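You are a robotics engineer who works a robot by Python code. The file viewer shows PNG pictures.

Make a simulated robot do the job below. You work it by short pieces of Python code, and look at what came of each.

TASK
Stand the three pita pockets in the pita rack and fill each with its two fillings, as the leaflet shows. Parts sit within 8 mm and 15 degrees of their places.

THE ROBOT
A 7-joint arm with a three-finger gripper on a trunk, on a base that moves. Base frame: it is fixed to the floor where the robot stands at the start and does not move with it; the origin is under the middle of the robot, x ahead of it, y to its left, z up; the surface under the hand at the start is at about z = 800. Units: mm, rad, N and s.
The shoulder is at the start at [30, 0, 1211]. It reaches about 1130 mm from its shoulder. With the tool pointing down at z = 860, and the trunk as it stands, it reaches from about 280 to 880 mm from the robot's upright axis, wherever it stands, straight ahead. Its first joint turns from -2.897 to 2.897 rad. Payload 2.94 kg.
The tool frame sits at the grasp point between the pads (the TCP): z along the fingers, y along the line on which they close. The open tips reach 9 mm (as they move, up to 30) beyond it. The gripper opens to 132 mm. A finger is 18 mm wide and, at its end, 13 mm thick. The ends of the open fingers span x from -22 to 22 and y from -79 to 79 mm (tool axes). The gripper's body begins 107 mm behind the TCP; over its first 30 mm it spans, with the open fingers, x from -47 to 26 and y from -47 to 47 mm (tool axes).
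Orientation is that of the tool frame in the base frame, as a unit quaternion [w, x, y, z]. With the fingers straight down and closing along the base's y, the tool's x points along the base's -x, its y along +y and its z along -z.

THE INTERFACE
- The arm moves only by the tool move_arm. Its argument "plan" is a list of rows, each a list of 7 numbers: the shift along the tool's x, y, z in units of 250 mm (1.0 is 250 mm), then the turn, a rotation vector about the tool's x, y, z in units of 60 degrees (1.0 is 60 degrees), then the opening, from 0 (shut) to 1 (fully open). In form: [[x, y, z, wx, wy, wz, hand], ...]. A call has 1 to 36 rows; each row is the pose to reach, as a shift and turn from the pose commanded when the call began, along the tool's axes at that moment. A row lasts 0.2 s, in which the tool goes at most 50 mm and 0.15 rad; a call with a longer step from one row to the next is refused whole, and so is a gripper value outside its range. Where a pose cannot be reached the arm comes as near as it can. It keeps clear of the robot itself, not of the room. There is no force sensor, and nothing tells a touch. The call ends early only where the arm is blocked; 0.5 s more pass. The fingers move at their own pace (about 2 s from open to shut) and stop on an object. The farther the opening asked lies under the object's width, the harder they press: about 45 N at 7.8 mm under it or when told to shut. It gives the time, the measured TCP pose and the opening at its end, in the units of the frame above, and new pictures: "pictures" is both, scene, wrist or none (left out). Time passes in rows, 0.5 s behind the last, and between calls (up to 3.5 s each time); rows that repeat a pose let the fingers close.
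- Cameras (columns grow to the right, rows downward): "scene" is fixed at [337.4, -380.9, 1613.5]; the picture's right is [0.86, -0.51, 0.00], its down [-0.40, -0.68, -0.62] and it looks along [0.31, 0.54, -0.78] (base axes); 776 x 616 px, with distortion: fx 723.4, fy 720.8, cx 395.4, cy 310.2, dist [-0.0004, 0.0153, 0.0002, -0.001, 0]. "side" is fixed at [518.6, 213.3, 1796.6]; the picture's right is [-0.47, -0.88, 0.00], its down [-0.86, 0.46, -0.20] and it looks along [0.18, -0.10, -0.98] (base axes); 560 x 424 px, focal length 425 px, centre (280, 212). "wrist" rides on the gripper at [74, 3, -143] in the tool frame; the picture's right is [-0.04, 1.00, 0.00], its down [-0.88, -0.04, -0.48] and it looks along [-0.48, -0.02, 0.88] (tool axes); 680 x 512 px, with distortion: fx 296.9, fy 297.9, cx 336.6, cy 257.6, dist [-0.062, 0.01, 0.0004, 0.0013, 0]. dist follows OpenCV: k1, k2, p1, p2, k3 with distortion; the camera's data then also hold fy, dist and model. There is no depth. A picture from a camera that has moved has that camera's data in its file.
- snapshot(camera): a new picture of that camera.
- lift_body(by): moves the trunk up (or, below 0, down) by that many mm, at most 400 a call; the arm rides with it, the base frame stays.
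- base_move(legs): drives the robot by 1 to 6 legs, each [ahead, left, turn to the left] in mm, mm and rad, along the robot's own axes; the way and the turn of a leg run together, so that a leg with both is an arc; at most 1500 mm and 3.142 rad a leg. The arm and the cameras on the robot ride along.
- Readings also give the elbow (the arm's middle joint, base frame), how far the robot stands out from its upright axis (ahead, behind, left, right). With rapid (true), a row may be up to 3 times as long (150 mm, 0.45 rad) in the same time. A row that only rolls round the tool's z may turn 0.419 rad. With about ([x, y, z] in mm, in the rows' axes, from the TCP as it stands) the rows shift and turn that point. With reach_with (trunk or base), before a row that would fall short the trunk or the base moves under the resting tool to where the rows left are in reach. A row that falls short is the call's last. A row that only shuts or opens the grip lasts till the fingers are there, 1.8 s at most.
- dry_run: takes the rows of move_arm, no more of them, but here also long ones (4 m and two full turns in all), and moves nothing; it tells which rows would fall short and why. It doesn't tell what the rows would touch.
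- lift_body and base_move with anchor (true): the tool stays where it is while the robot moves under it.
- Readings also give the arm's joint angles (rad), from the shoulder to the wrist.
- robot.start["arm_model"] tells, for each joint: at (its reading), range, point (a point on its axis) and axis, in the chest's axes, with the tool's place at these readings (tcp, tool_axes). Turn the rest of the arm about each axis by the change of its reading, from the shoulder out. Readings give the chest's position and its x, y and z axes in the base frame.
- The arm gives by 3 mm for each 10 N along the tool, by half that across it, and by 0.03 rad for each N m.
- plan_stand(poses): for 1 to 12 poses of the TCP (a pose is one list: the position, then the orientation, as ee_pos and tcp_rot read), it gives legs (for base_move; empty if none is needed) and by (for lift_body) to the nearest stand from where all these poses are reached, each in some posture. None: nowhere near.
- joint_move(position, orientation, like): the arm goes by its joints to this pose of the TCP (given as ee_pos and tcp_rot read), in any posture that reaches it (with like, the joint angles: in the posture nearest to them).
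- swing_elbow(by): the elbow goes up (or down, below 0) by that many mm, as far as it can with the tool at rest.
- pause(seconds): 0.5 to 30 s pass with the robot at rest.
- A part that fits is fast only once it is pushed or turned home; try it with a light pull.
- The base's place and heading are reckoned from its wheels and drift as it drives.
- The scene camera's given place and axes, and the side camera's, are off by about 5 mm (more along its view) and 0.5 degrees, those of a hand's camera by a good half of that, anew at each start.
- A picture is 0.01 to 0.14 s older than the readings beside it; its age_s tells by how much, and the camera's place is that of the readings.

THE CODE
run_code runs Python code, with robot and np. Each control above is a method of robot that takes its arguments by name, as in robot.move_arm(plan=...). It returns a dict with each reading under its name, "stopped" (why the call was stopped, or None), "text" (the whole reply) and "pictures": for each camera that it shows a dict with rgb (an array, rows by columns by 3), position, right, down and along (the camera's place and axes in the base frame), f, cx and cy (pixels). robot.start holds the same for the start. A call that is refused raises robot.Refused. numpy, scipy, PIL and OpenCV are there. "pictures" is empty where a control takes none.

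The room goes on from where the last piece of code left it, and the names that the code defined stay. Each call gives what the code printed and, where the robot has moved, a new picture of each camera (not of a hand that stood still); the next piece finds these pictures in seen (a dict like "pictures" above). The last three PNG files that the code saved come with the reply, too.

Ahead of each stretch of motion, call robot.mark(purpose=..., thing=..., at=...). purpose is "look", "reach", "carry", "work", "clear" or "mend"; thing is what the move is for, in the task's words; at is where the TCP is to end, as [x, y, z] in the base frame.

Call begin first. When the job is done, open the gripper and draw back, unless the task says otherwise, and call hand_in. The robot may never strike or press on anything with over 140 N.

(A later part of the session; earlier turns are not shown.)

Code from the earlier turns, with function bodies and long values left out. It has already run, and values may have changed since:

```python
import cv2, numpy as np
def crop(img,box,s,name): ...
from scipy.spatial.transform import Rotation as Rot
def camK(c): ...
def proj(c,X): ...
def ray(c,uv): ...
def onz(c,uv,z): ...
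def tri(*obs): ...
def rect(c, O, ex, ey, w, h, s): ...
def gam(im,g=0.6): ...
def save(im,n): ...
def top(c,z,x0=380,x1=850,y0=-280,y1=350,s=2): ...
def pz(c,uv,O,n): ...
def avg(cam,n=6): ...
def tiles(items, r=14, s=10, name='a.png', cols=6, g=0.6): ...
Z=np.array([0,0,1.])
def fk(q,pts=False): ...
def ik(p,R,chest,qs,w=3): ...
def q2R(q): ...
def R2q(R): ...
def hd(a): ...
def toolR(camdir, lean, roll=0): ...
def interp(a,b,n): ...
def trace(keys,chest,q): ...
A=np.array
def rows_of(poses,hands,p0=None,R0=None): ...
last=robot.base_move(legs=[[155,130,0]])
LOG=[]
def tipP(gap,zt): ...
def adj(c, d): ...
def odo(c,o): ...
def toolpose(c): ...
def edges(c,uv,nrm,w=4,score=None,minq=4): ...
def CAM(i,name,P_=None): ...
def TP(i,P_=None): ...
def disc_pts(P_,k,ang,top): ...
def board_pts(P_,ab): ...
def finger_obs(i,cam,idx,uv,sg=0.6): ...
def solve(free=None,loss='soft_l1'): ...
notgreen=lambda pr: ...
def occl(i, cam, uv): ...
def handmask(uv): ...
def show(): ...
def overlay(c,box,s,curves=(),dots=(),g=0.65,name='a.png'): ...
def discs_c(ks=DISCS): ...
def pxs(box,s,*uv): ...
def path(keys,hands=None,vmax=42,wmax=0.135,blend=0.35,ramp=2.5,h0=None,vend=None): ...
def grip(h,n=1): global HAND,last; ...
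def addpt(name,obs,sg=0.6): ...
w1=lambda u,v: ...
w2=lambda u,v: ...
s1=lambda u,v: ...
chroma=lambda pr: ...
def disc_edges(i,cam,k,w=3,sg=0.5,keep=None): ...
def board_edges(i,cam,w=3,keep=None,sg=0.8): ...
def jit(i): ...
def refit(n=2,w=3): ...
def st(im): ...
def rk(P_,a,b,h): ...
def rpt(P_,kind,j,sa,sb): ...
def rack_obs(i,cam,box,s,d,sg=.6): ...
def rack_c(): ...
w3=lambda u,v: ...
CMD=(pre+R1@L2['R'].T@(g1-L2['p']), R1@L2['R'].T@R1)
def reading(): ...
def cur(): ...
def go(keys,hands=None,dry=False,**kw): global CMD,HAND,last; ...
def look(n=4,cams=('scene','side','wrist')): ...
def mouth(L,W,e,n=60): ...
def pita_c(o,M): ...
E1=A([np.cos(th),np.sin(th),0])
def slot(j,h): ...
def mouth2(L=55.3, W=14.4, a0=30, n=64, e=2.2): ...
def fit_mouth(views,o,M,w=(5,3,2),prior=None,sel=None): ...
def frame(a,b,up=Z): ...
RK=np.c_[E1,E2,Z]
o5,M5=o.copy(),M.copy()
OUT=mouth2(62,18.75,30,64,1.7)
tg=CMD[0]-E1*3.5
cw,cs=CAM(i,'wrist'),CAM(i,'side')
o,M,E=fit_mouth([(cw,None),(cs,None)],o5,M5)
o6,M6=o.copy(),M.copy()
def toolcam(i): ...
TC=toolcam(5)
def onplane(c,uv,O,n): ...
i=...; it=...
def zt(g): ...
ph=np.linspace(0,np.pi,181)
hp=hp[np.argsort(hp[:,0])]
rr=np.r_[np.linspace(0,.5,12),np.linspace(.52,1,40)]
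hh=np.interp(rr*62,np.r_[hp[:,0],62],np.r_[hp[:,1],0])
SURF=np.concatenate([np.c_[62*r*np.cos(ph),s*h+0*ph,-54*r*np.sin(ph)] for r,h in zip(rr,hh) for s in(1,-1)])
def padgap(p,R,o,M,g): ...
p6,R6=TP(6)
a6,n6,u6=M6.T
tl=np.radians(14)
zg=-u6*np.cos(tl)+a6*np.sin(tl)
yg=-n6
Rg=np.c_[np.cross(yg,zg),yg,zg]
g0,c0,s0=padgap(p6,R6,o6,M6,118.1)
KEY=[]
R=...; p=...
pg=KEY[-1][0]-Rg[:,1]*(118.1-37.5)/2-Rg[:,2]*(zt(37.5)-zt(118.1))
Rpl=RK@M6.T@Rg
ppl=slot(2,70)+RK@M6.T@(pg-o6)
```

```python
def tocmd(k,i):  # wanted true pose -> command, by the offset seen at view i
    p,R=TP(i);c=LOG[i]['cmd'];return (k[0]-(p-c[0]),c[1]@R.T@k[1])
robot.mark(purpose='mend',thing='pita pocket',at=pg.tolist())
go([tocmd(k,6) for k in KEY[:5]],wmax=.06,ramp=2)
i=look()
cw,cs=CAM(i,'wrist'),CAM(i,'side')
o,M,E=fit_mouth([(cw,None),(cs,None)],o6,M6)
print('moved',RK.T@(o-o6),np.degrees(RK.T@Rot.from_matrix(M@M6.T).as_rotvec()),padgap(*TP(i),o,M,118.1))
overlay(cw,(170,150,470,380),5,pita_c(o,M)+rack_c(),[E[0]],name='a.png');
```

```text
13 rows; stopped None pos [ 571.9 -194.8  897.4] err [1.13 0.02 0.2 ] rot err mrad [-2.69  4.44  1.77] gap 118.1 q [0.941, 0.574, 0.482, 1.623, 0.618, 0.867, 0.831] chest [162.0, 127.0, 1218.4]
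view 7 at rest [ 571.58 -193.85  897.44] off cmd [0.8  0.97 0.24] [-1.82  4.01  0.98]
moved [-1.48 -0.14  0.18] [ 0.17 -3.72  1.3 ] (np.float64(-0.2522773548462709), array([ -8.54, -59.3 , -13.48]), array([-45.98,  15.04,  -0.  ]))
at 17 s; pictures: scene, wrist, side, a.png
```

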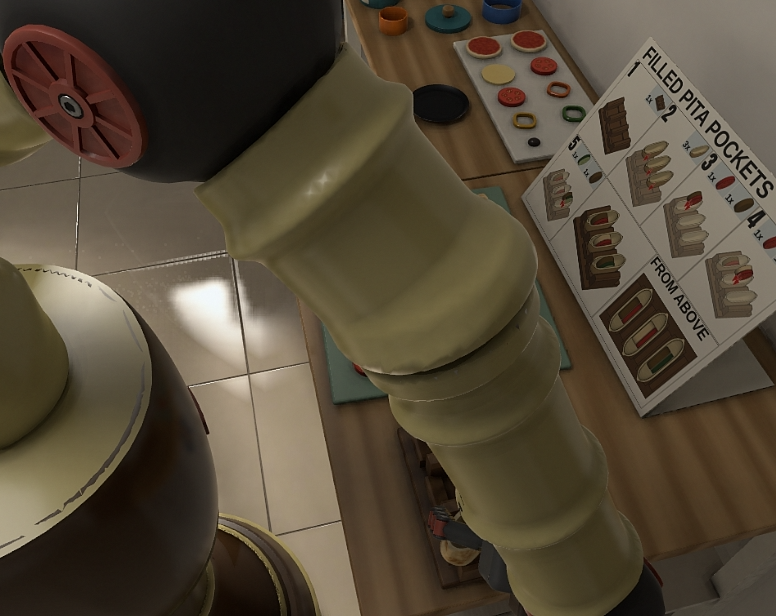

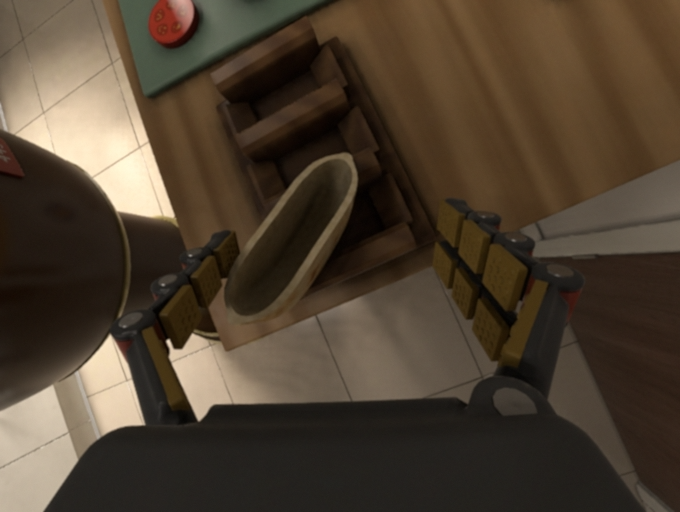

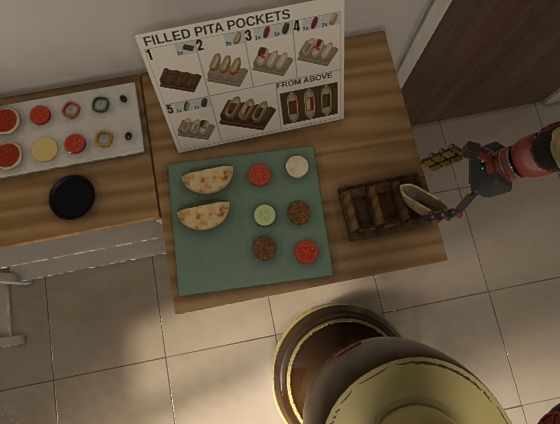

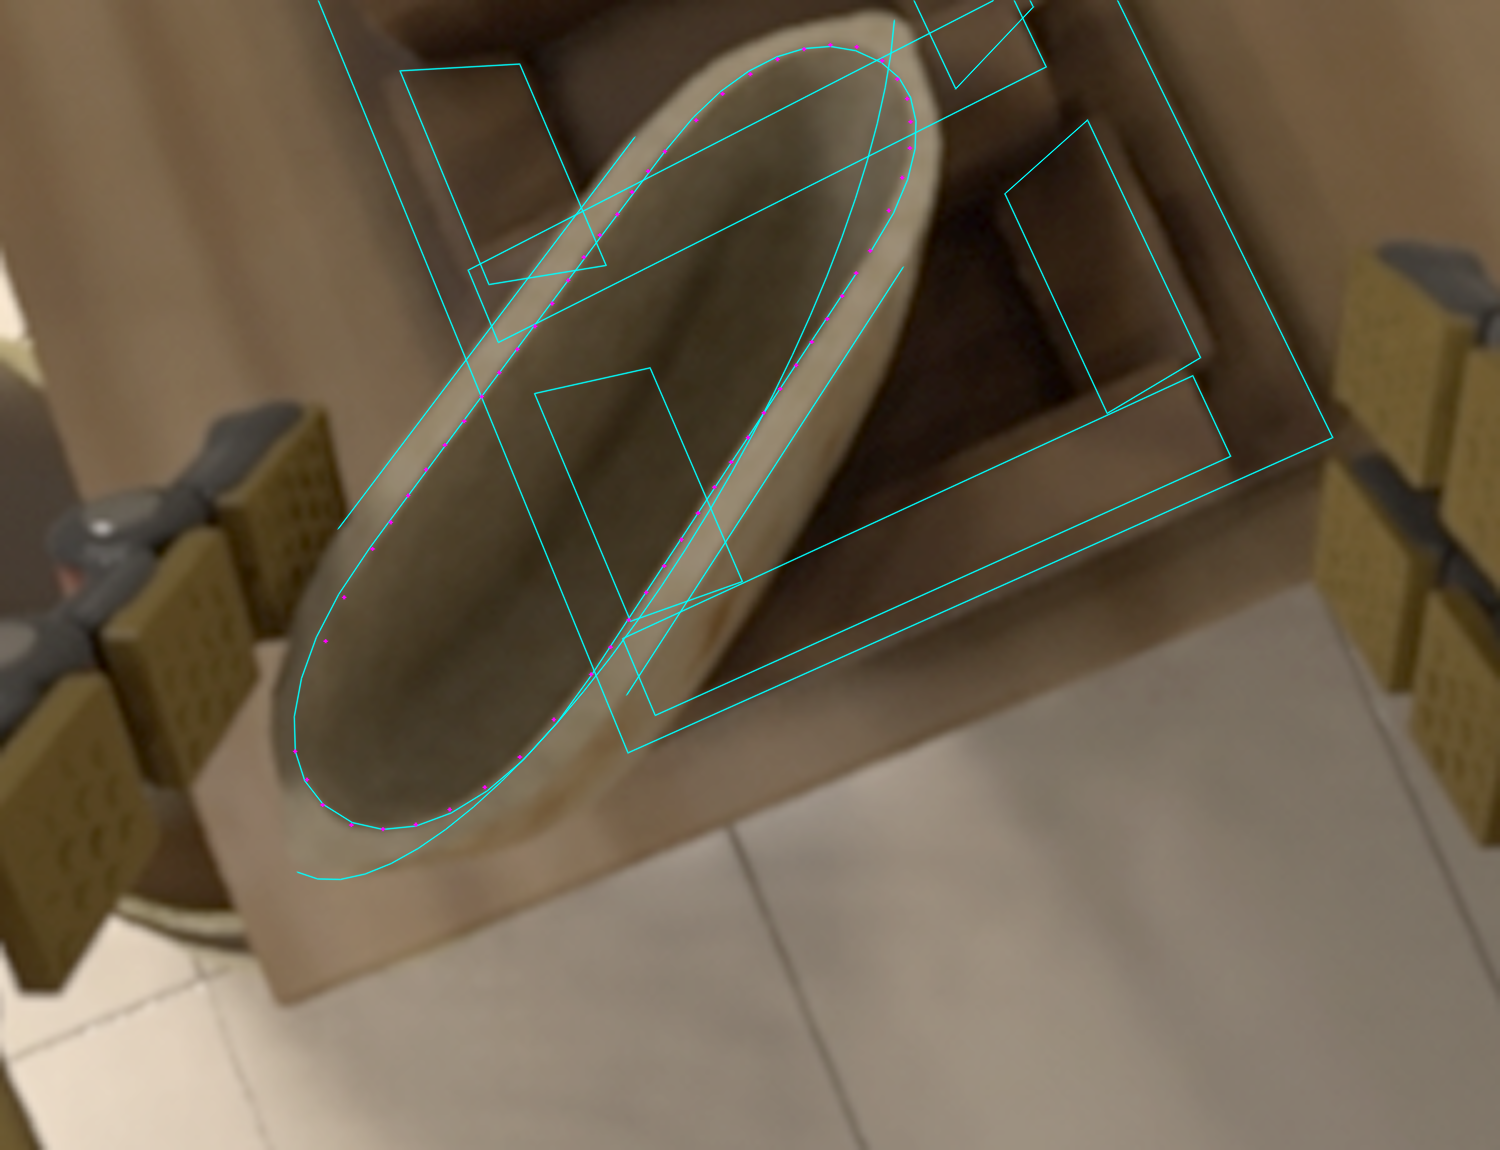

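```python
o7,M7=o.copy(),M.copy();p7,R7=TP(7)
a6,n6,u6=M7.T
zg=-u6*np.cos(tl)+a6*np.sin(tl);yg=-n6;Rg=np.c_[np.cross(yg,zg),yg,zg]
g0,c0,s0=padgap(p7,R7,o7,M7,118.1)
KEY=[]
for s in np.linspace(0,1,8)[1:]:
    R=R7@Rot.from_rotvec(Rot.from_matrix(R7.T@Rg).as_rotvec()*s).as_matrix()
    an_=s0*(1-s)+A([-22,18.75,0])*s;mp=c0*(1-s)+A([0,-59,zt(118)-16])*s
    p=o7+M7@an_-R@mp
    gp,cp,sp=padgap(p,R,o7,M7,118.1);p=p+R[:,1]*(gp+0.8)
    KEY.append((p,R))
go([tocmd(k,7) for k in KEY],wmax=.065,ramp=2)
i=look()
cw,cs=CAM(i,'wrist'),CAM(i,'side')
o,M,E=fit_mouth([(cw,None),(cs,None)],o7,M7)
print('moved',RK.T@(o-o7),np.degrees(RK.T@Rot.from_matrix(M@M7.T).as_rotvec()),padgap(*TP(i),o,M,118.1))
overlay(cw,(170,100,470,380),4,pita_c(o,M)+rack_c(),[E[0]],name='a.png');
overlay(cs,(375,150,475,245),10,pita_c(o,M),[E[1]],name='b.png',g=.5);
```

```text
16 rows; stopped None pos [ 560.6 -215.2  905.2] err [ 2.43 -0.43  0.53] rot err mrad [ 0.04  0.97 -4.33] gap 118.1 q [0.672, 0.468, 0.456, 1.768, -0.297, 0.541, 2.353] chest [161.8, 128.7, 1223.2]
view 8 at rest [ 559.18 -214.62  905.34] off cmd [1.01 0.15 0.68] [-1.05  1.63 -2.54]
moved [-0.49 -2.51 -1.69] [ 3.05 -0.53  0.34] (np.float64(-0.13443977416615382), array([  8.99, -59.18,  14.5 ]), array([-8.68, 18.75, -9.67]))
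at 21 s; pictures: scene, wrist, side, a.png, b.png
```

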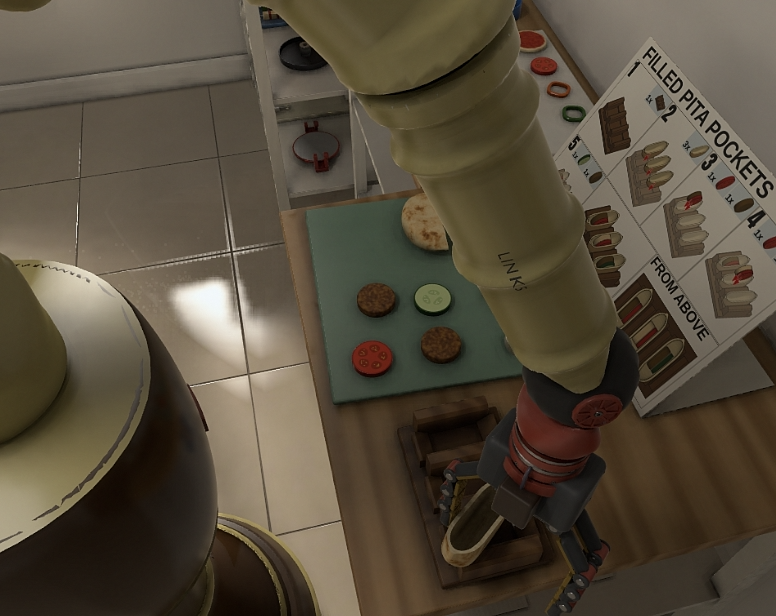

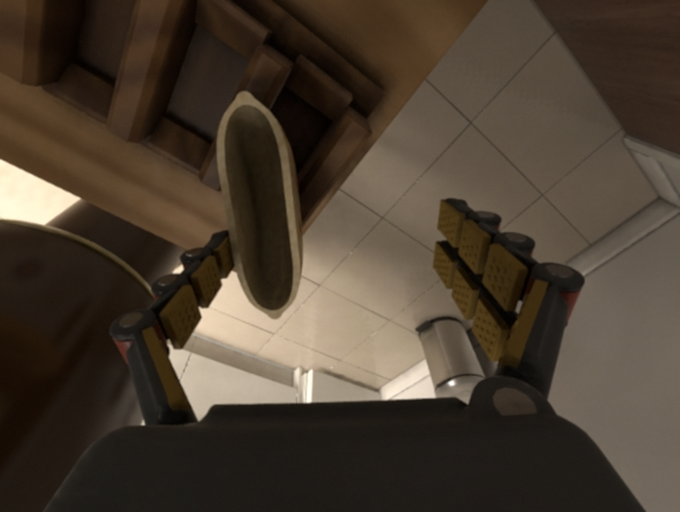

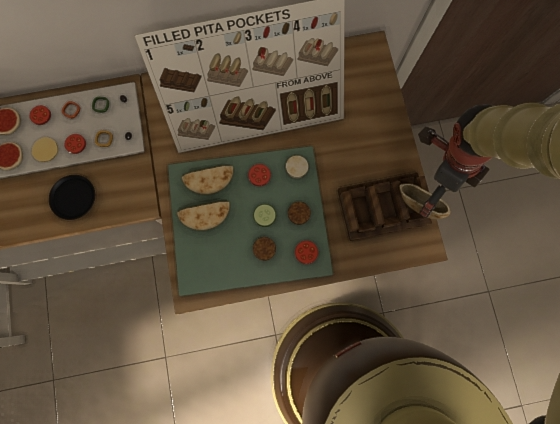

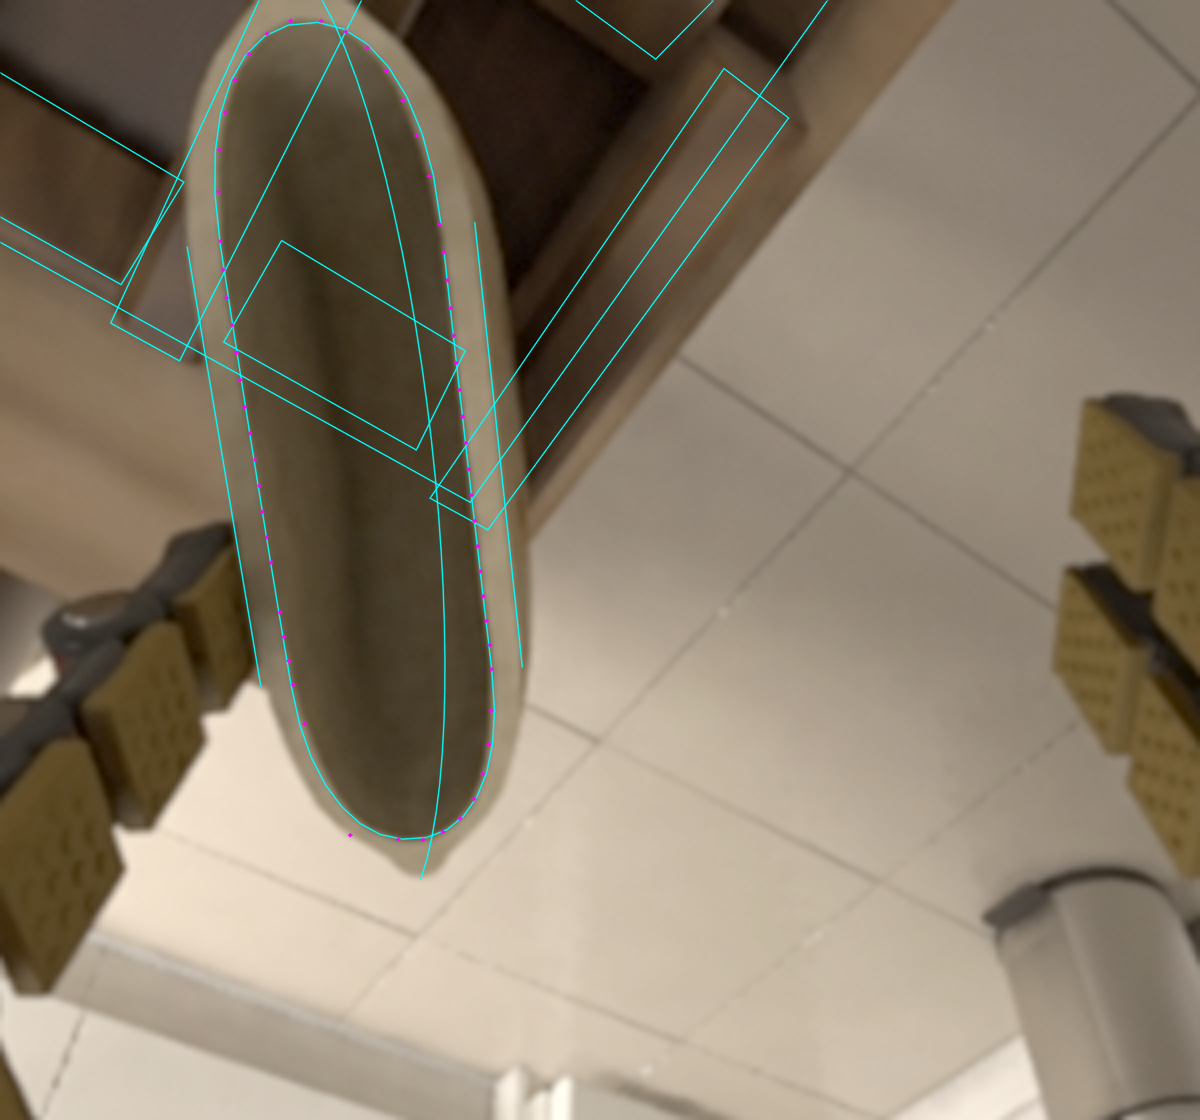

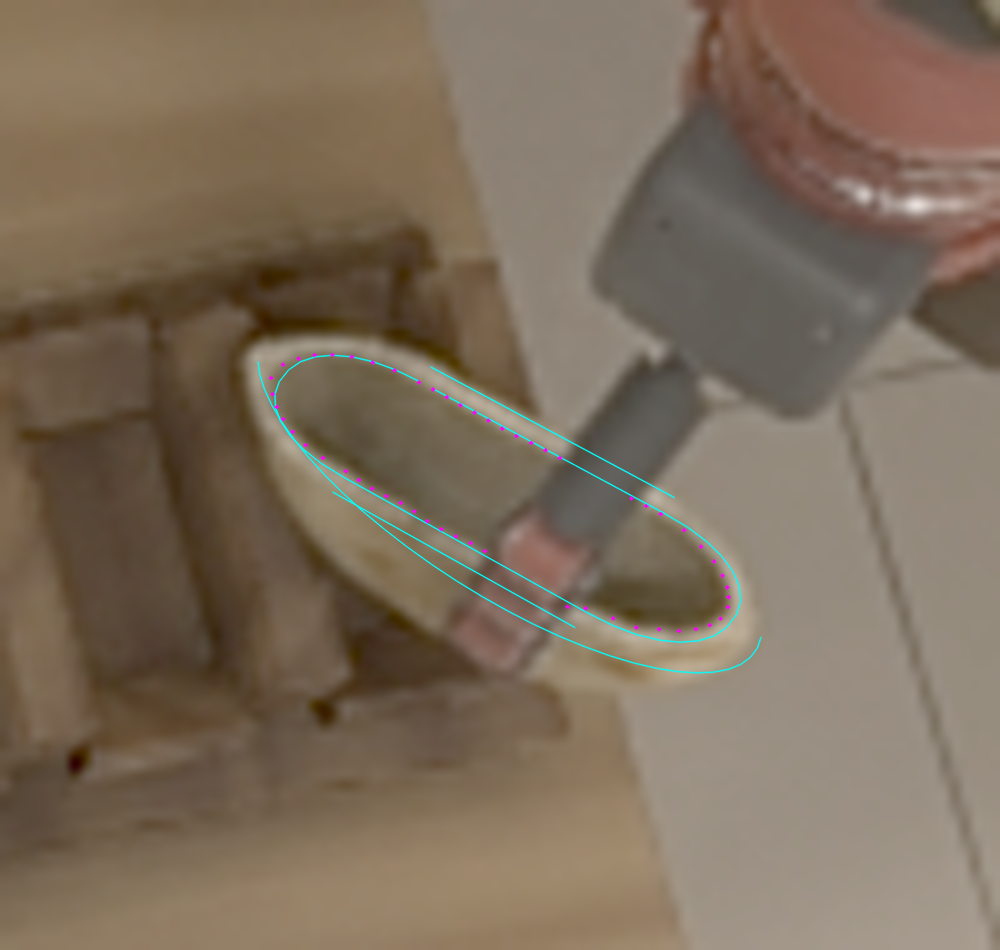

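```python
o8,M8=o.copy(),M.copy()
p0,R0=CMD;N=20;gs=np.linspace(118.1,37.5,N+1)[1:];stp=(118.1-37.5)/N
ps=[(p0-R0[:,1]*(118.1-g)/2-R0[:,2]*(zt(g)-zt(118.1)-1.5*(118.1-g)/80),R0) for g in gs];hs=[(g-0.6*stp)/132 for g in gs]
ps+=[ps[-1]]*2;hs+=[29/132]*2
last=robot.move_arm(plan=rows_of(ps,hs));CMD=ps[-1];HAND=hs[-1];print(last['finger_gap'],last['stopped'])
i=look()
cw,cs=CAM(i,'wrist'),CAM(i,'side')
o,M,E=fit_mouth([(cw,None),(cs,None)],o8,M8)
p,R=TP(i);print('moved',RK.T@(o-o8),np.degrees(RK.T@Rot.from_matrix(M@M8.T).as_rotvec()),'in tool',R.T@(o-p),R.T@M)
overlay(cw,(190,60,490,380),4,pita_c(o,M)+rack_c()+[p+tipP(36,zt(36))[[0,1,2,3,5,4,0]]@R.T],[E[0]],name='a.png');
```

```text
37.7 None
view 9 at rest [ 546.07 -176.28  917.49] off cmd [1.17 0.26 1.63] [ 1.93 -0.07 -3.23]
moved [1.09 0.08 1.03] [ 4.98  3.91 -3.42] in tool [20.54  0.63 19.11] [[ 0.98  0.02  0.21]
 [-0.01 -0.99  0.15]
 [ 0.21 -0.15 -0.97]]
at 26 s; pictures: scene, wrist, side, a.png
```

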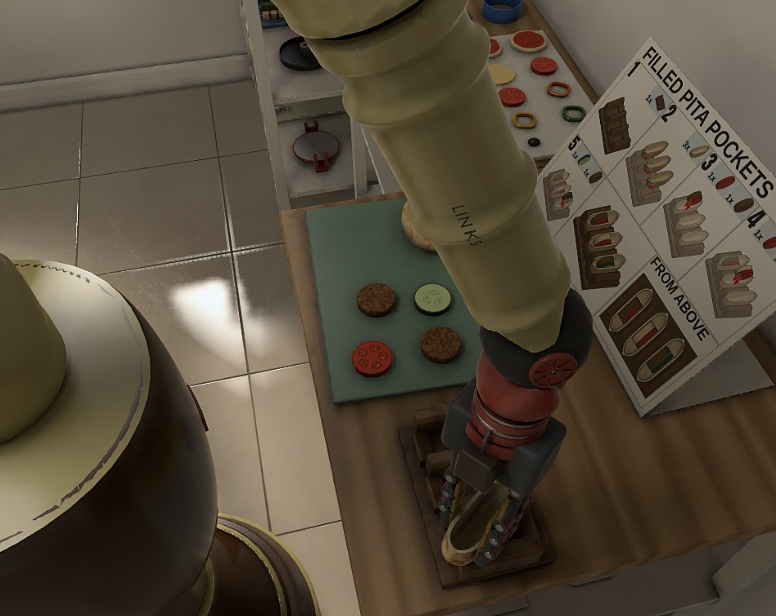

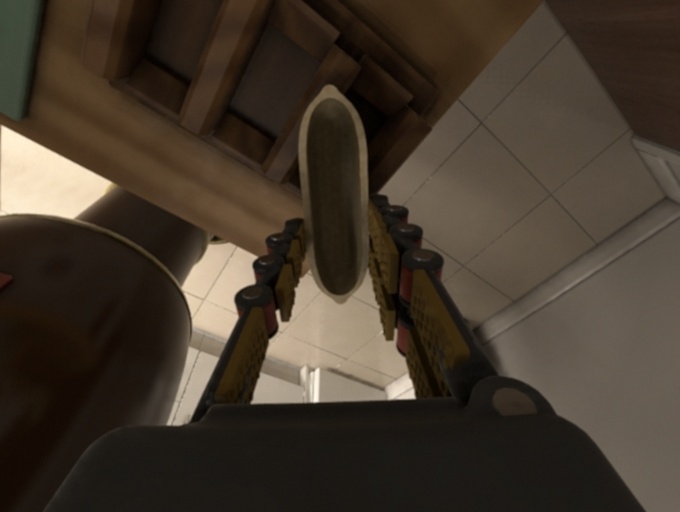

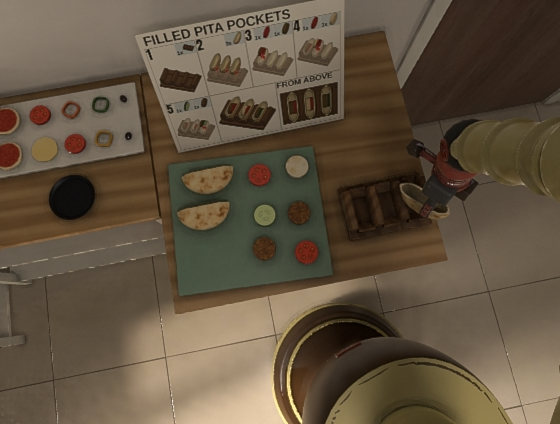

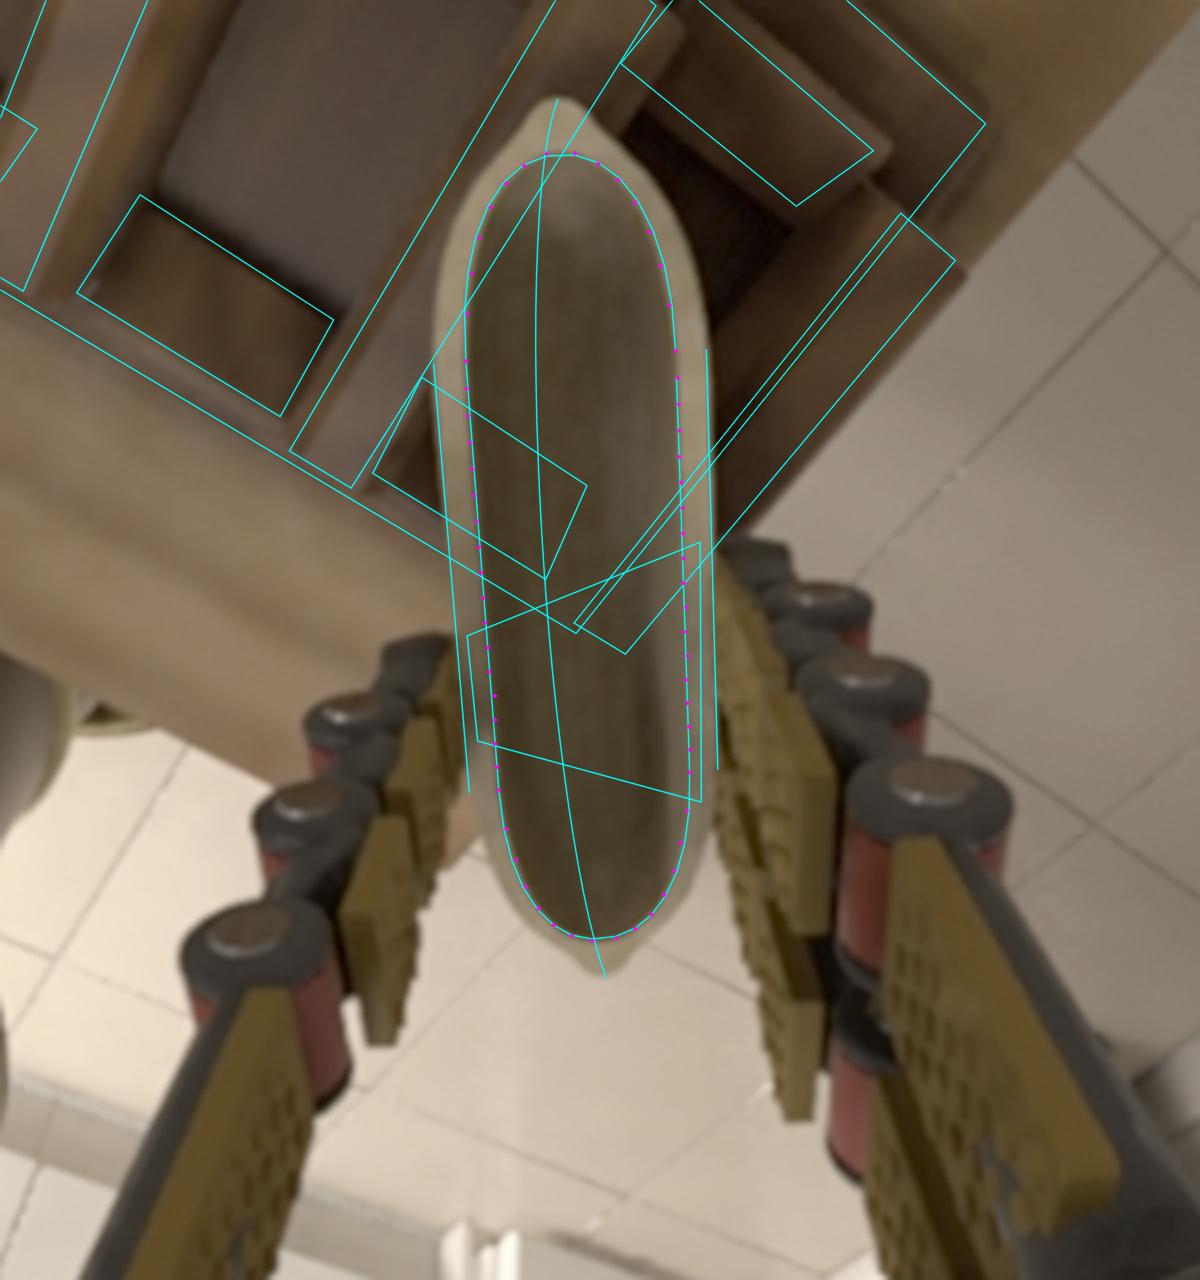

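```python
o,M,E=fit_mouth([(cw,None)],o,M,prior=lambda o_,M_:np.r_[(R.T@M_[:,1])[[0,2]]/.01,(R.T@(o_-p))[1]/1.])
ot,Mt=R.T@(o-p),R.T@M;print(ot,Mt)
def hold(o_,M_,ot,Mt): R_=M_@Mt.T;return o_-R_@ot,R_
def mixR(Ra,Rb,t): return Ra@Rot.from_rotvec(Rot.from_matrix(Ra.T@Rb).as_rotvec()*t).as_matrix()
K=[hold(o+Z*17,mixR(M,RK,.05),ot,Mt),hold(slot(2,112),mixR(M,RK,.9),ot,Mt),hold(slot(2,103),RK,ot,Mt)]
K=[tocmd(k,9) for k in K]
ps=go(K,dry=True,vmax=14,wmax=.1)
for p_,R_ in ps:
    X=(p_+(ot+SURF@Mt.T)@R_.T-slot(2,0))@RK;m=(abs(X[:,1])>20)&(abs(X[:,0])<46);print(round(X[m,2].min()) if m.any() else '-',end=' ')
robot.mark(purpose='carry',thing='pita pocket',at=hold(slot(2,67),RK,ot,Mt)[0].tolist())
go(K,vmax=14,wmax=.1)
i=look();p,R=TP(i)
cw=CAM(i,'wrist');o,M,E=fit_mouth([(cw,None)],p+R@ot,R@Mt,prior=lambda o_,M_:np.r_[(R.T@M_[:,1])[[0,2]]/.01,(R.T@(o_-p))[1]/1.])
print(R.T@(o-p),R.T@M,RK.T@(o-slot(2,0)),RK.T@M)
overlay(cw,(60,0,490,330),4,pita_c(o,M)+rack_c(),[E[0]],name='a.png');
overlay(CAM(i,'scene'),(385,385,565,600),5,pita_c(o,M)+rack_c(),name='b.png',g=.5);
```

```text
[20.16  0.42 19.8 ] [[ 0.98 -0.01  0.21]
 [-0.01 -1.    0.  ]
 [ 0.21 -0.   -0.98]]
11 rows every row is in reach
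45 54 60 62 64 66 70 75 81 - - 11 rows; stopped None pos [ 557.6 -162.9  918.5] err [1.71 0.05 1.39] rot err mrad [-1.29  0.46 -0.14] gap 37.7 q [0.719, 0.19, 0.679, 1.93, 0.504, 0.171, 2.217] chest [161.3, 128.6, 1224.4]
view 10 at rest [ 557.05 -162.06  917.87] off cmd [1.16 0.89 0.76] [-0.96  0.44  2.8 ]
[20.15  0.38 19.81] [[ 0.98 -0.01  0.2 ]
 [-0.01 -1.    0.  ]
 [ 0.2  -0.   -0.98]] [ -0.17   0.73 102.13] [[ 1.   -0.01 -0.  ]
 [ 0.01  1.    0.  ]
 [ 0.   -0.    1.  ]]
at 28 s; pictures: scene, wrist, side, a.png, b.png
```

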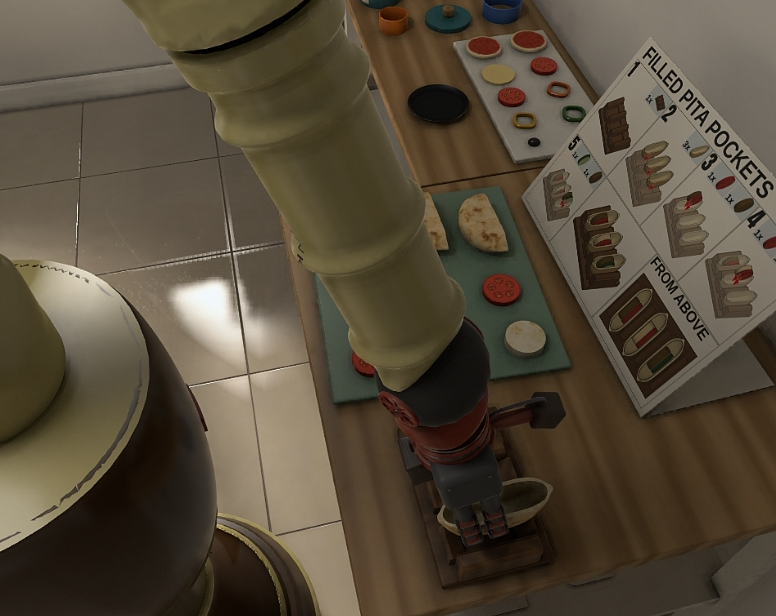

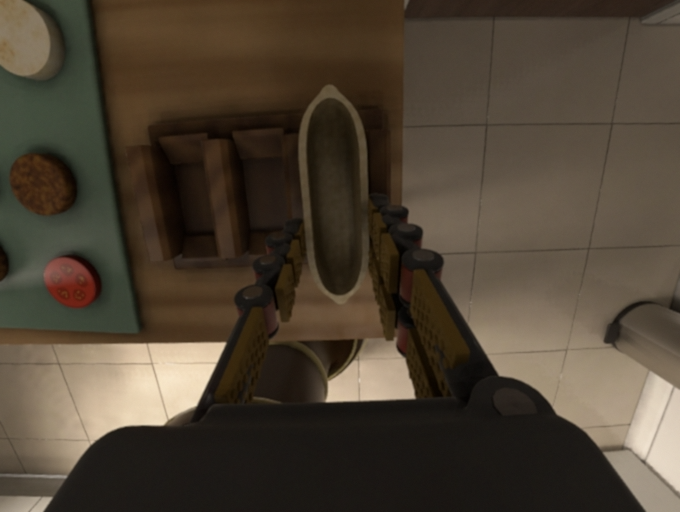

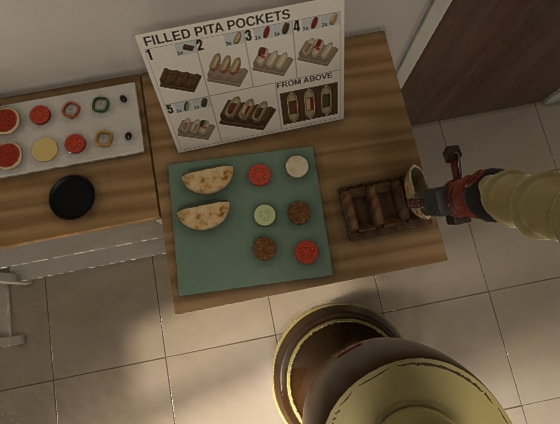

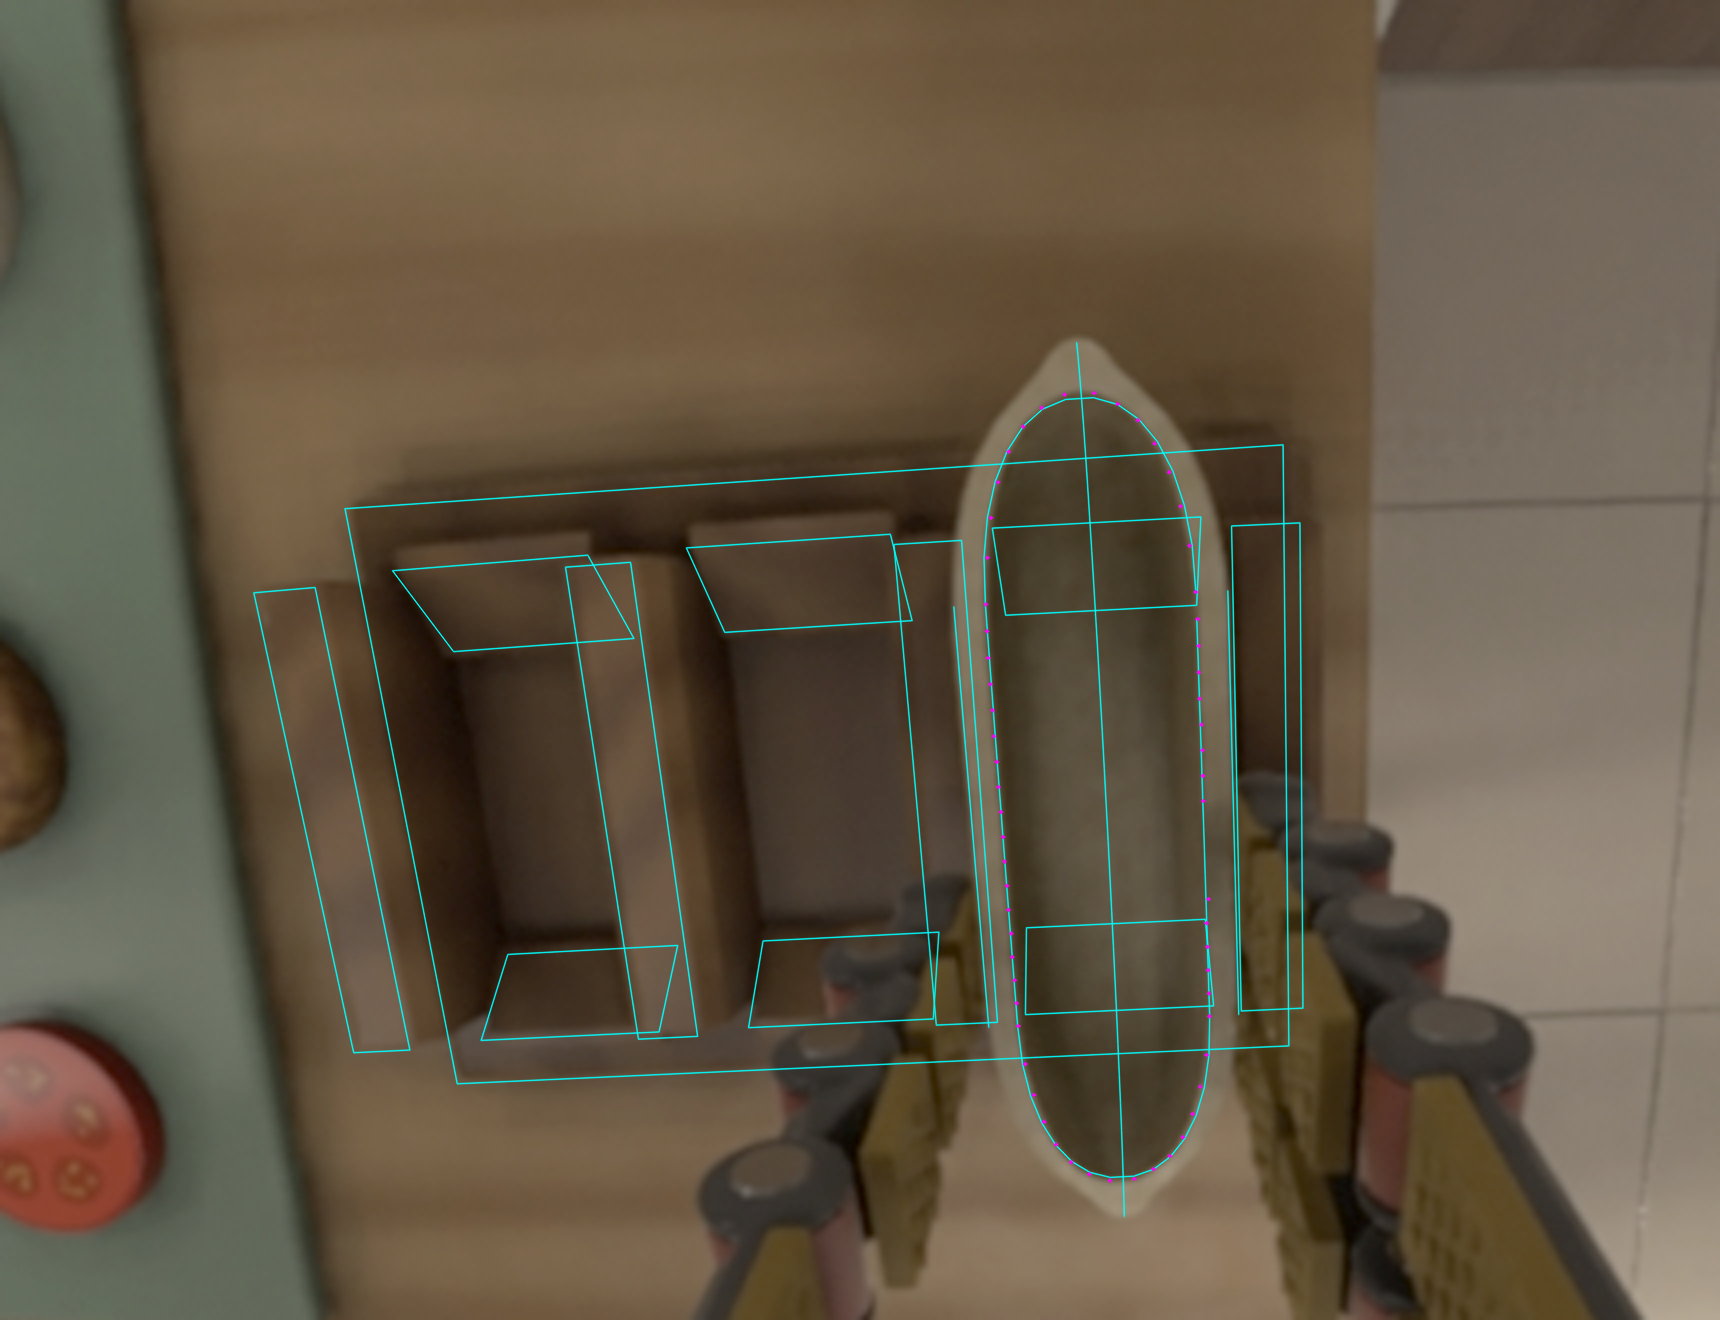

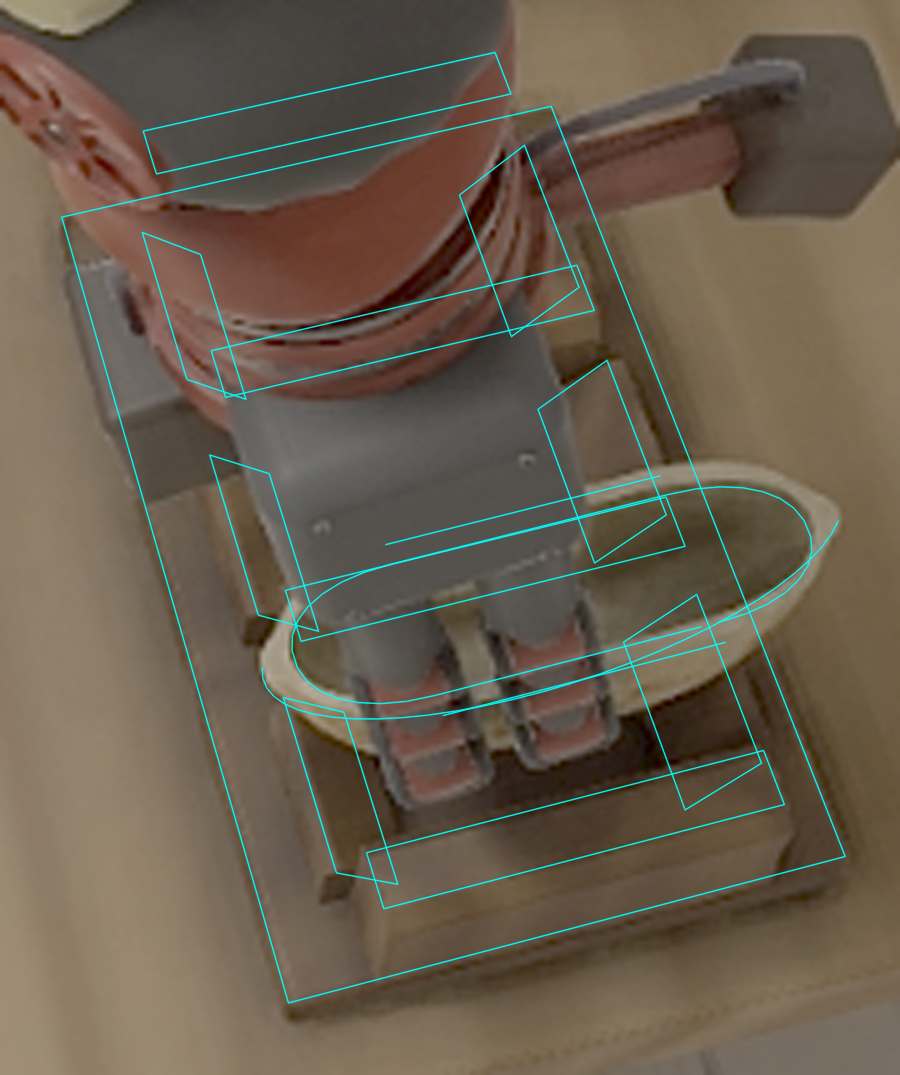

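```python
b=(420,520,565,600)
def cr(c,b,s): return cv2.resize(st(c['rgb'])[b[1]:b[3],b[0]:b[2]],None,fx=s,fy=s,interpolation=cv2.INTER_CUBIC)
A_,B_=cr(LOG[2]['scene'],b,8),cr(LOG[10]['scene'],b,8)
save(np.vstack([A_,np.stack([A_[...,0],B_[...,0],B_[...,0]],-1)]),'a.png')
def shift(c1,c2,b):
    g=lambda c:cv2.GaussianBlur(c['rgb'][b[1]:b[3],b[0]:b[2]].astype(np.float32).mean(-1),(0,0),.8)
    W=np.eye(2,3,dtype=np.float32);cc,W=cv2.findTransformECC(g(c1),g(c2),W,cv2.MOTION_TRANSLATION,(3,100,1e-6),None,1);return W[:,2],cc
for b in((432,560,475,595),(505,548,558,580),(392,420,408,470)):print(shift(LOG[2]['scene'],LOG[10]['scene'],b))
for j in(5,8,10):print([shift(LOG[2]['side'],LOG[j]['side'],b)[0] for b in((335,182,365,243),(360,178,395,238))])
crop(st(LOG[10]['wrist']['rgb']),(110,90,410,290),6,'b.png')
```

```text
(array([ 0.2 , -0.04], dtype=float32), 0.9759392876652319)
(array([1.46, 0.15], dtype=float32), 0.7576732188031241)
(array([-1.13,  3.33], dtype=float32), 0.7020200540125039)
[array([ 0.09, -0.06], dtype=float32), array([-0.27,  0.25], dtype=float32)]
[array([-0.07,  0.12], dtype=float32), array([-0.07,  0.03], dtype=float32)]
[array([-0.07,  0.  ], dtype=float32), array([-0.23, -0.05], dtype=float32)]
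at 28 s; pictures: a.png, b.png
```

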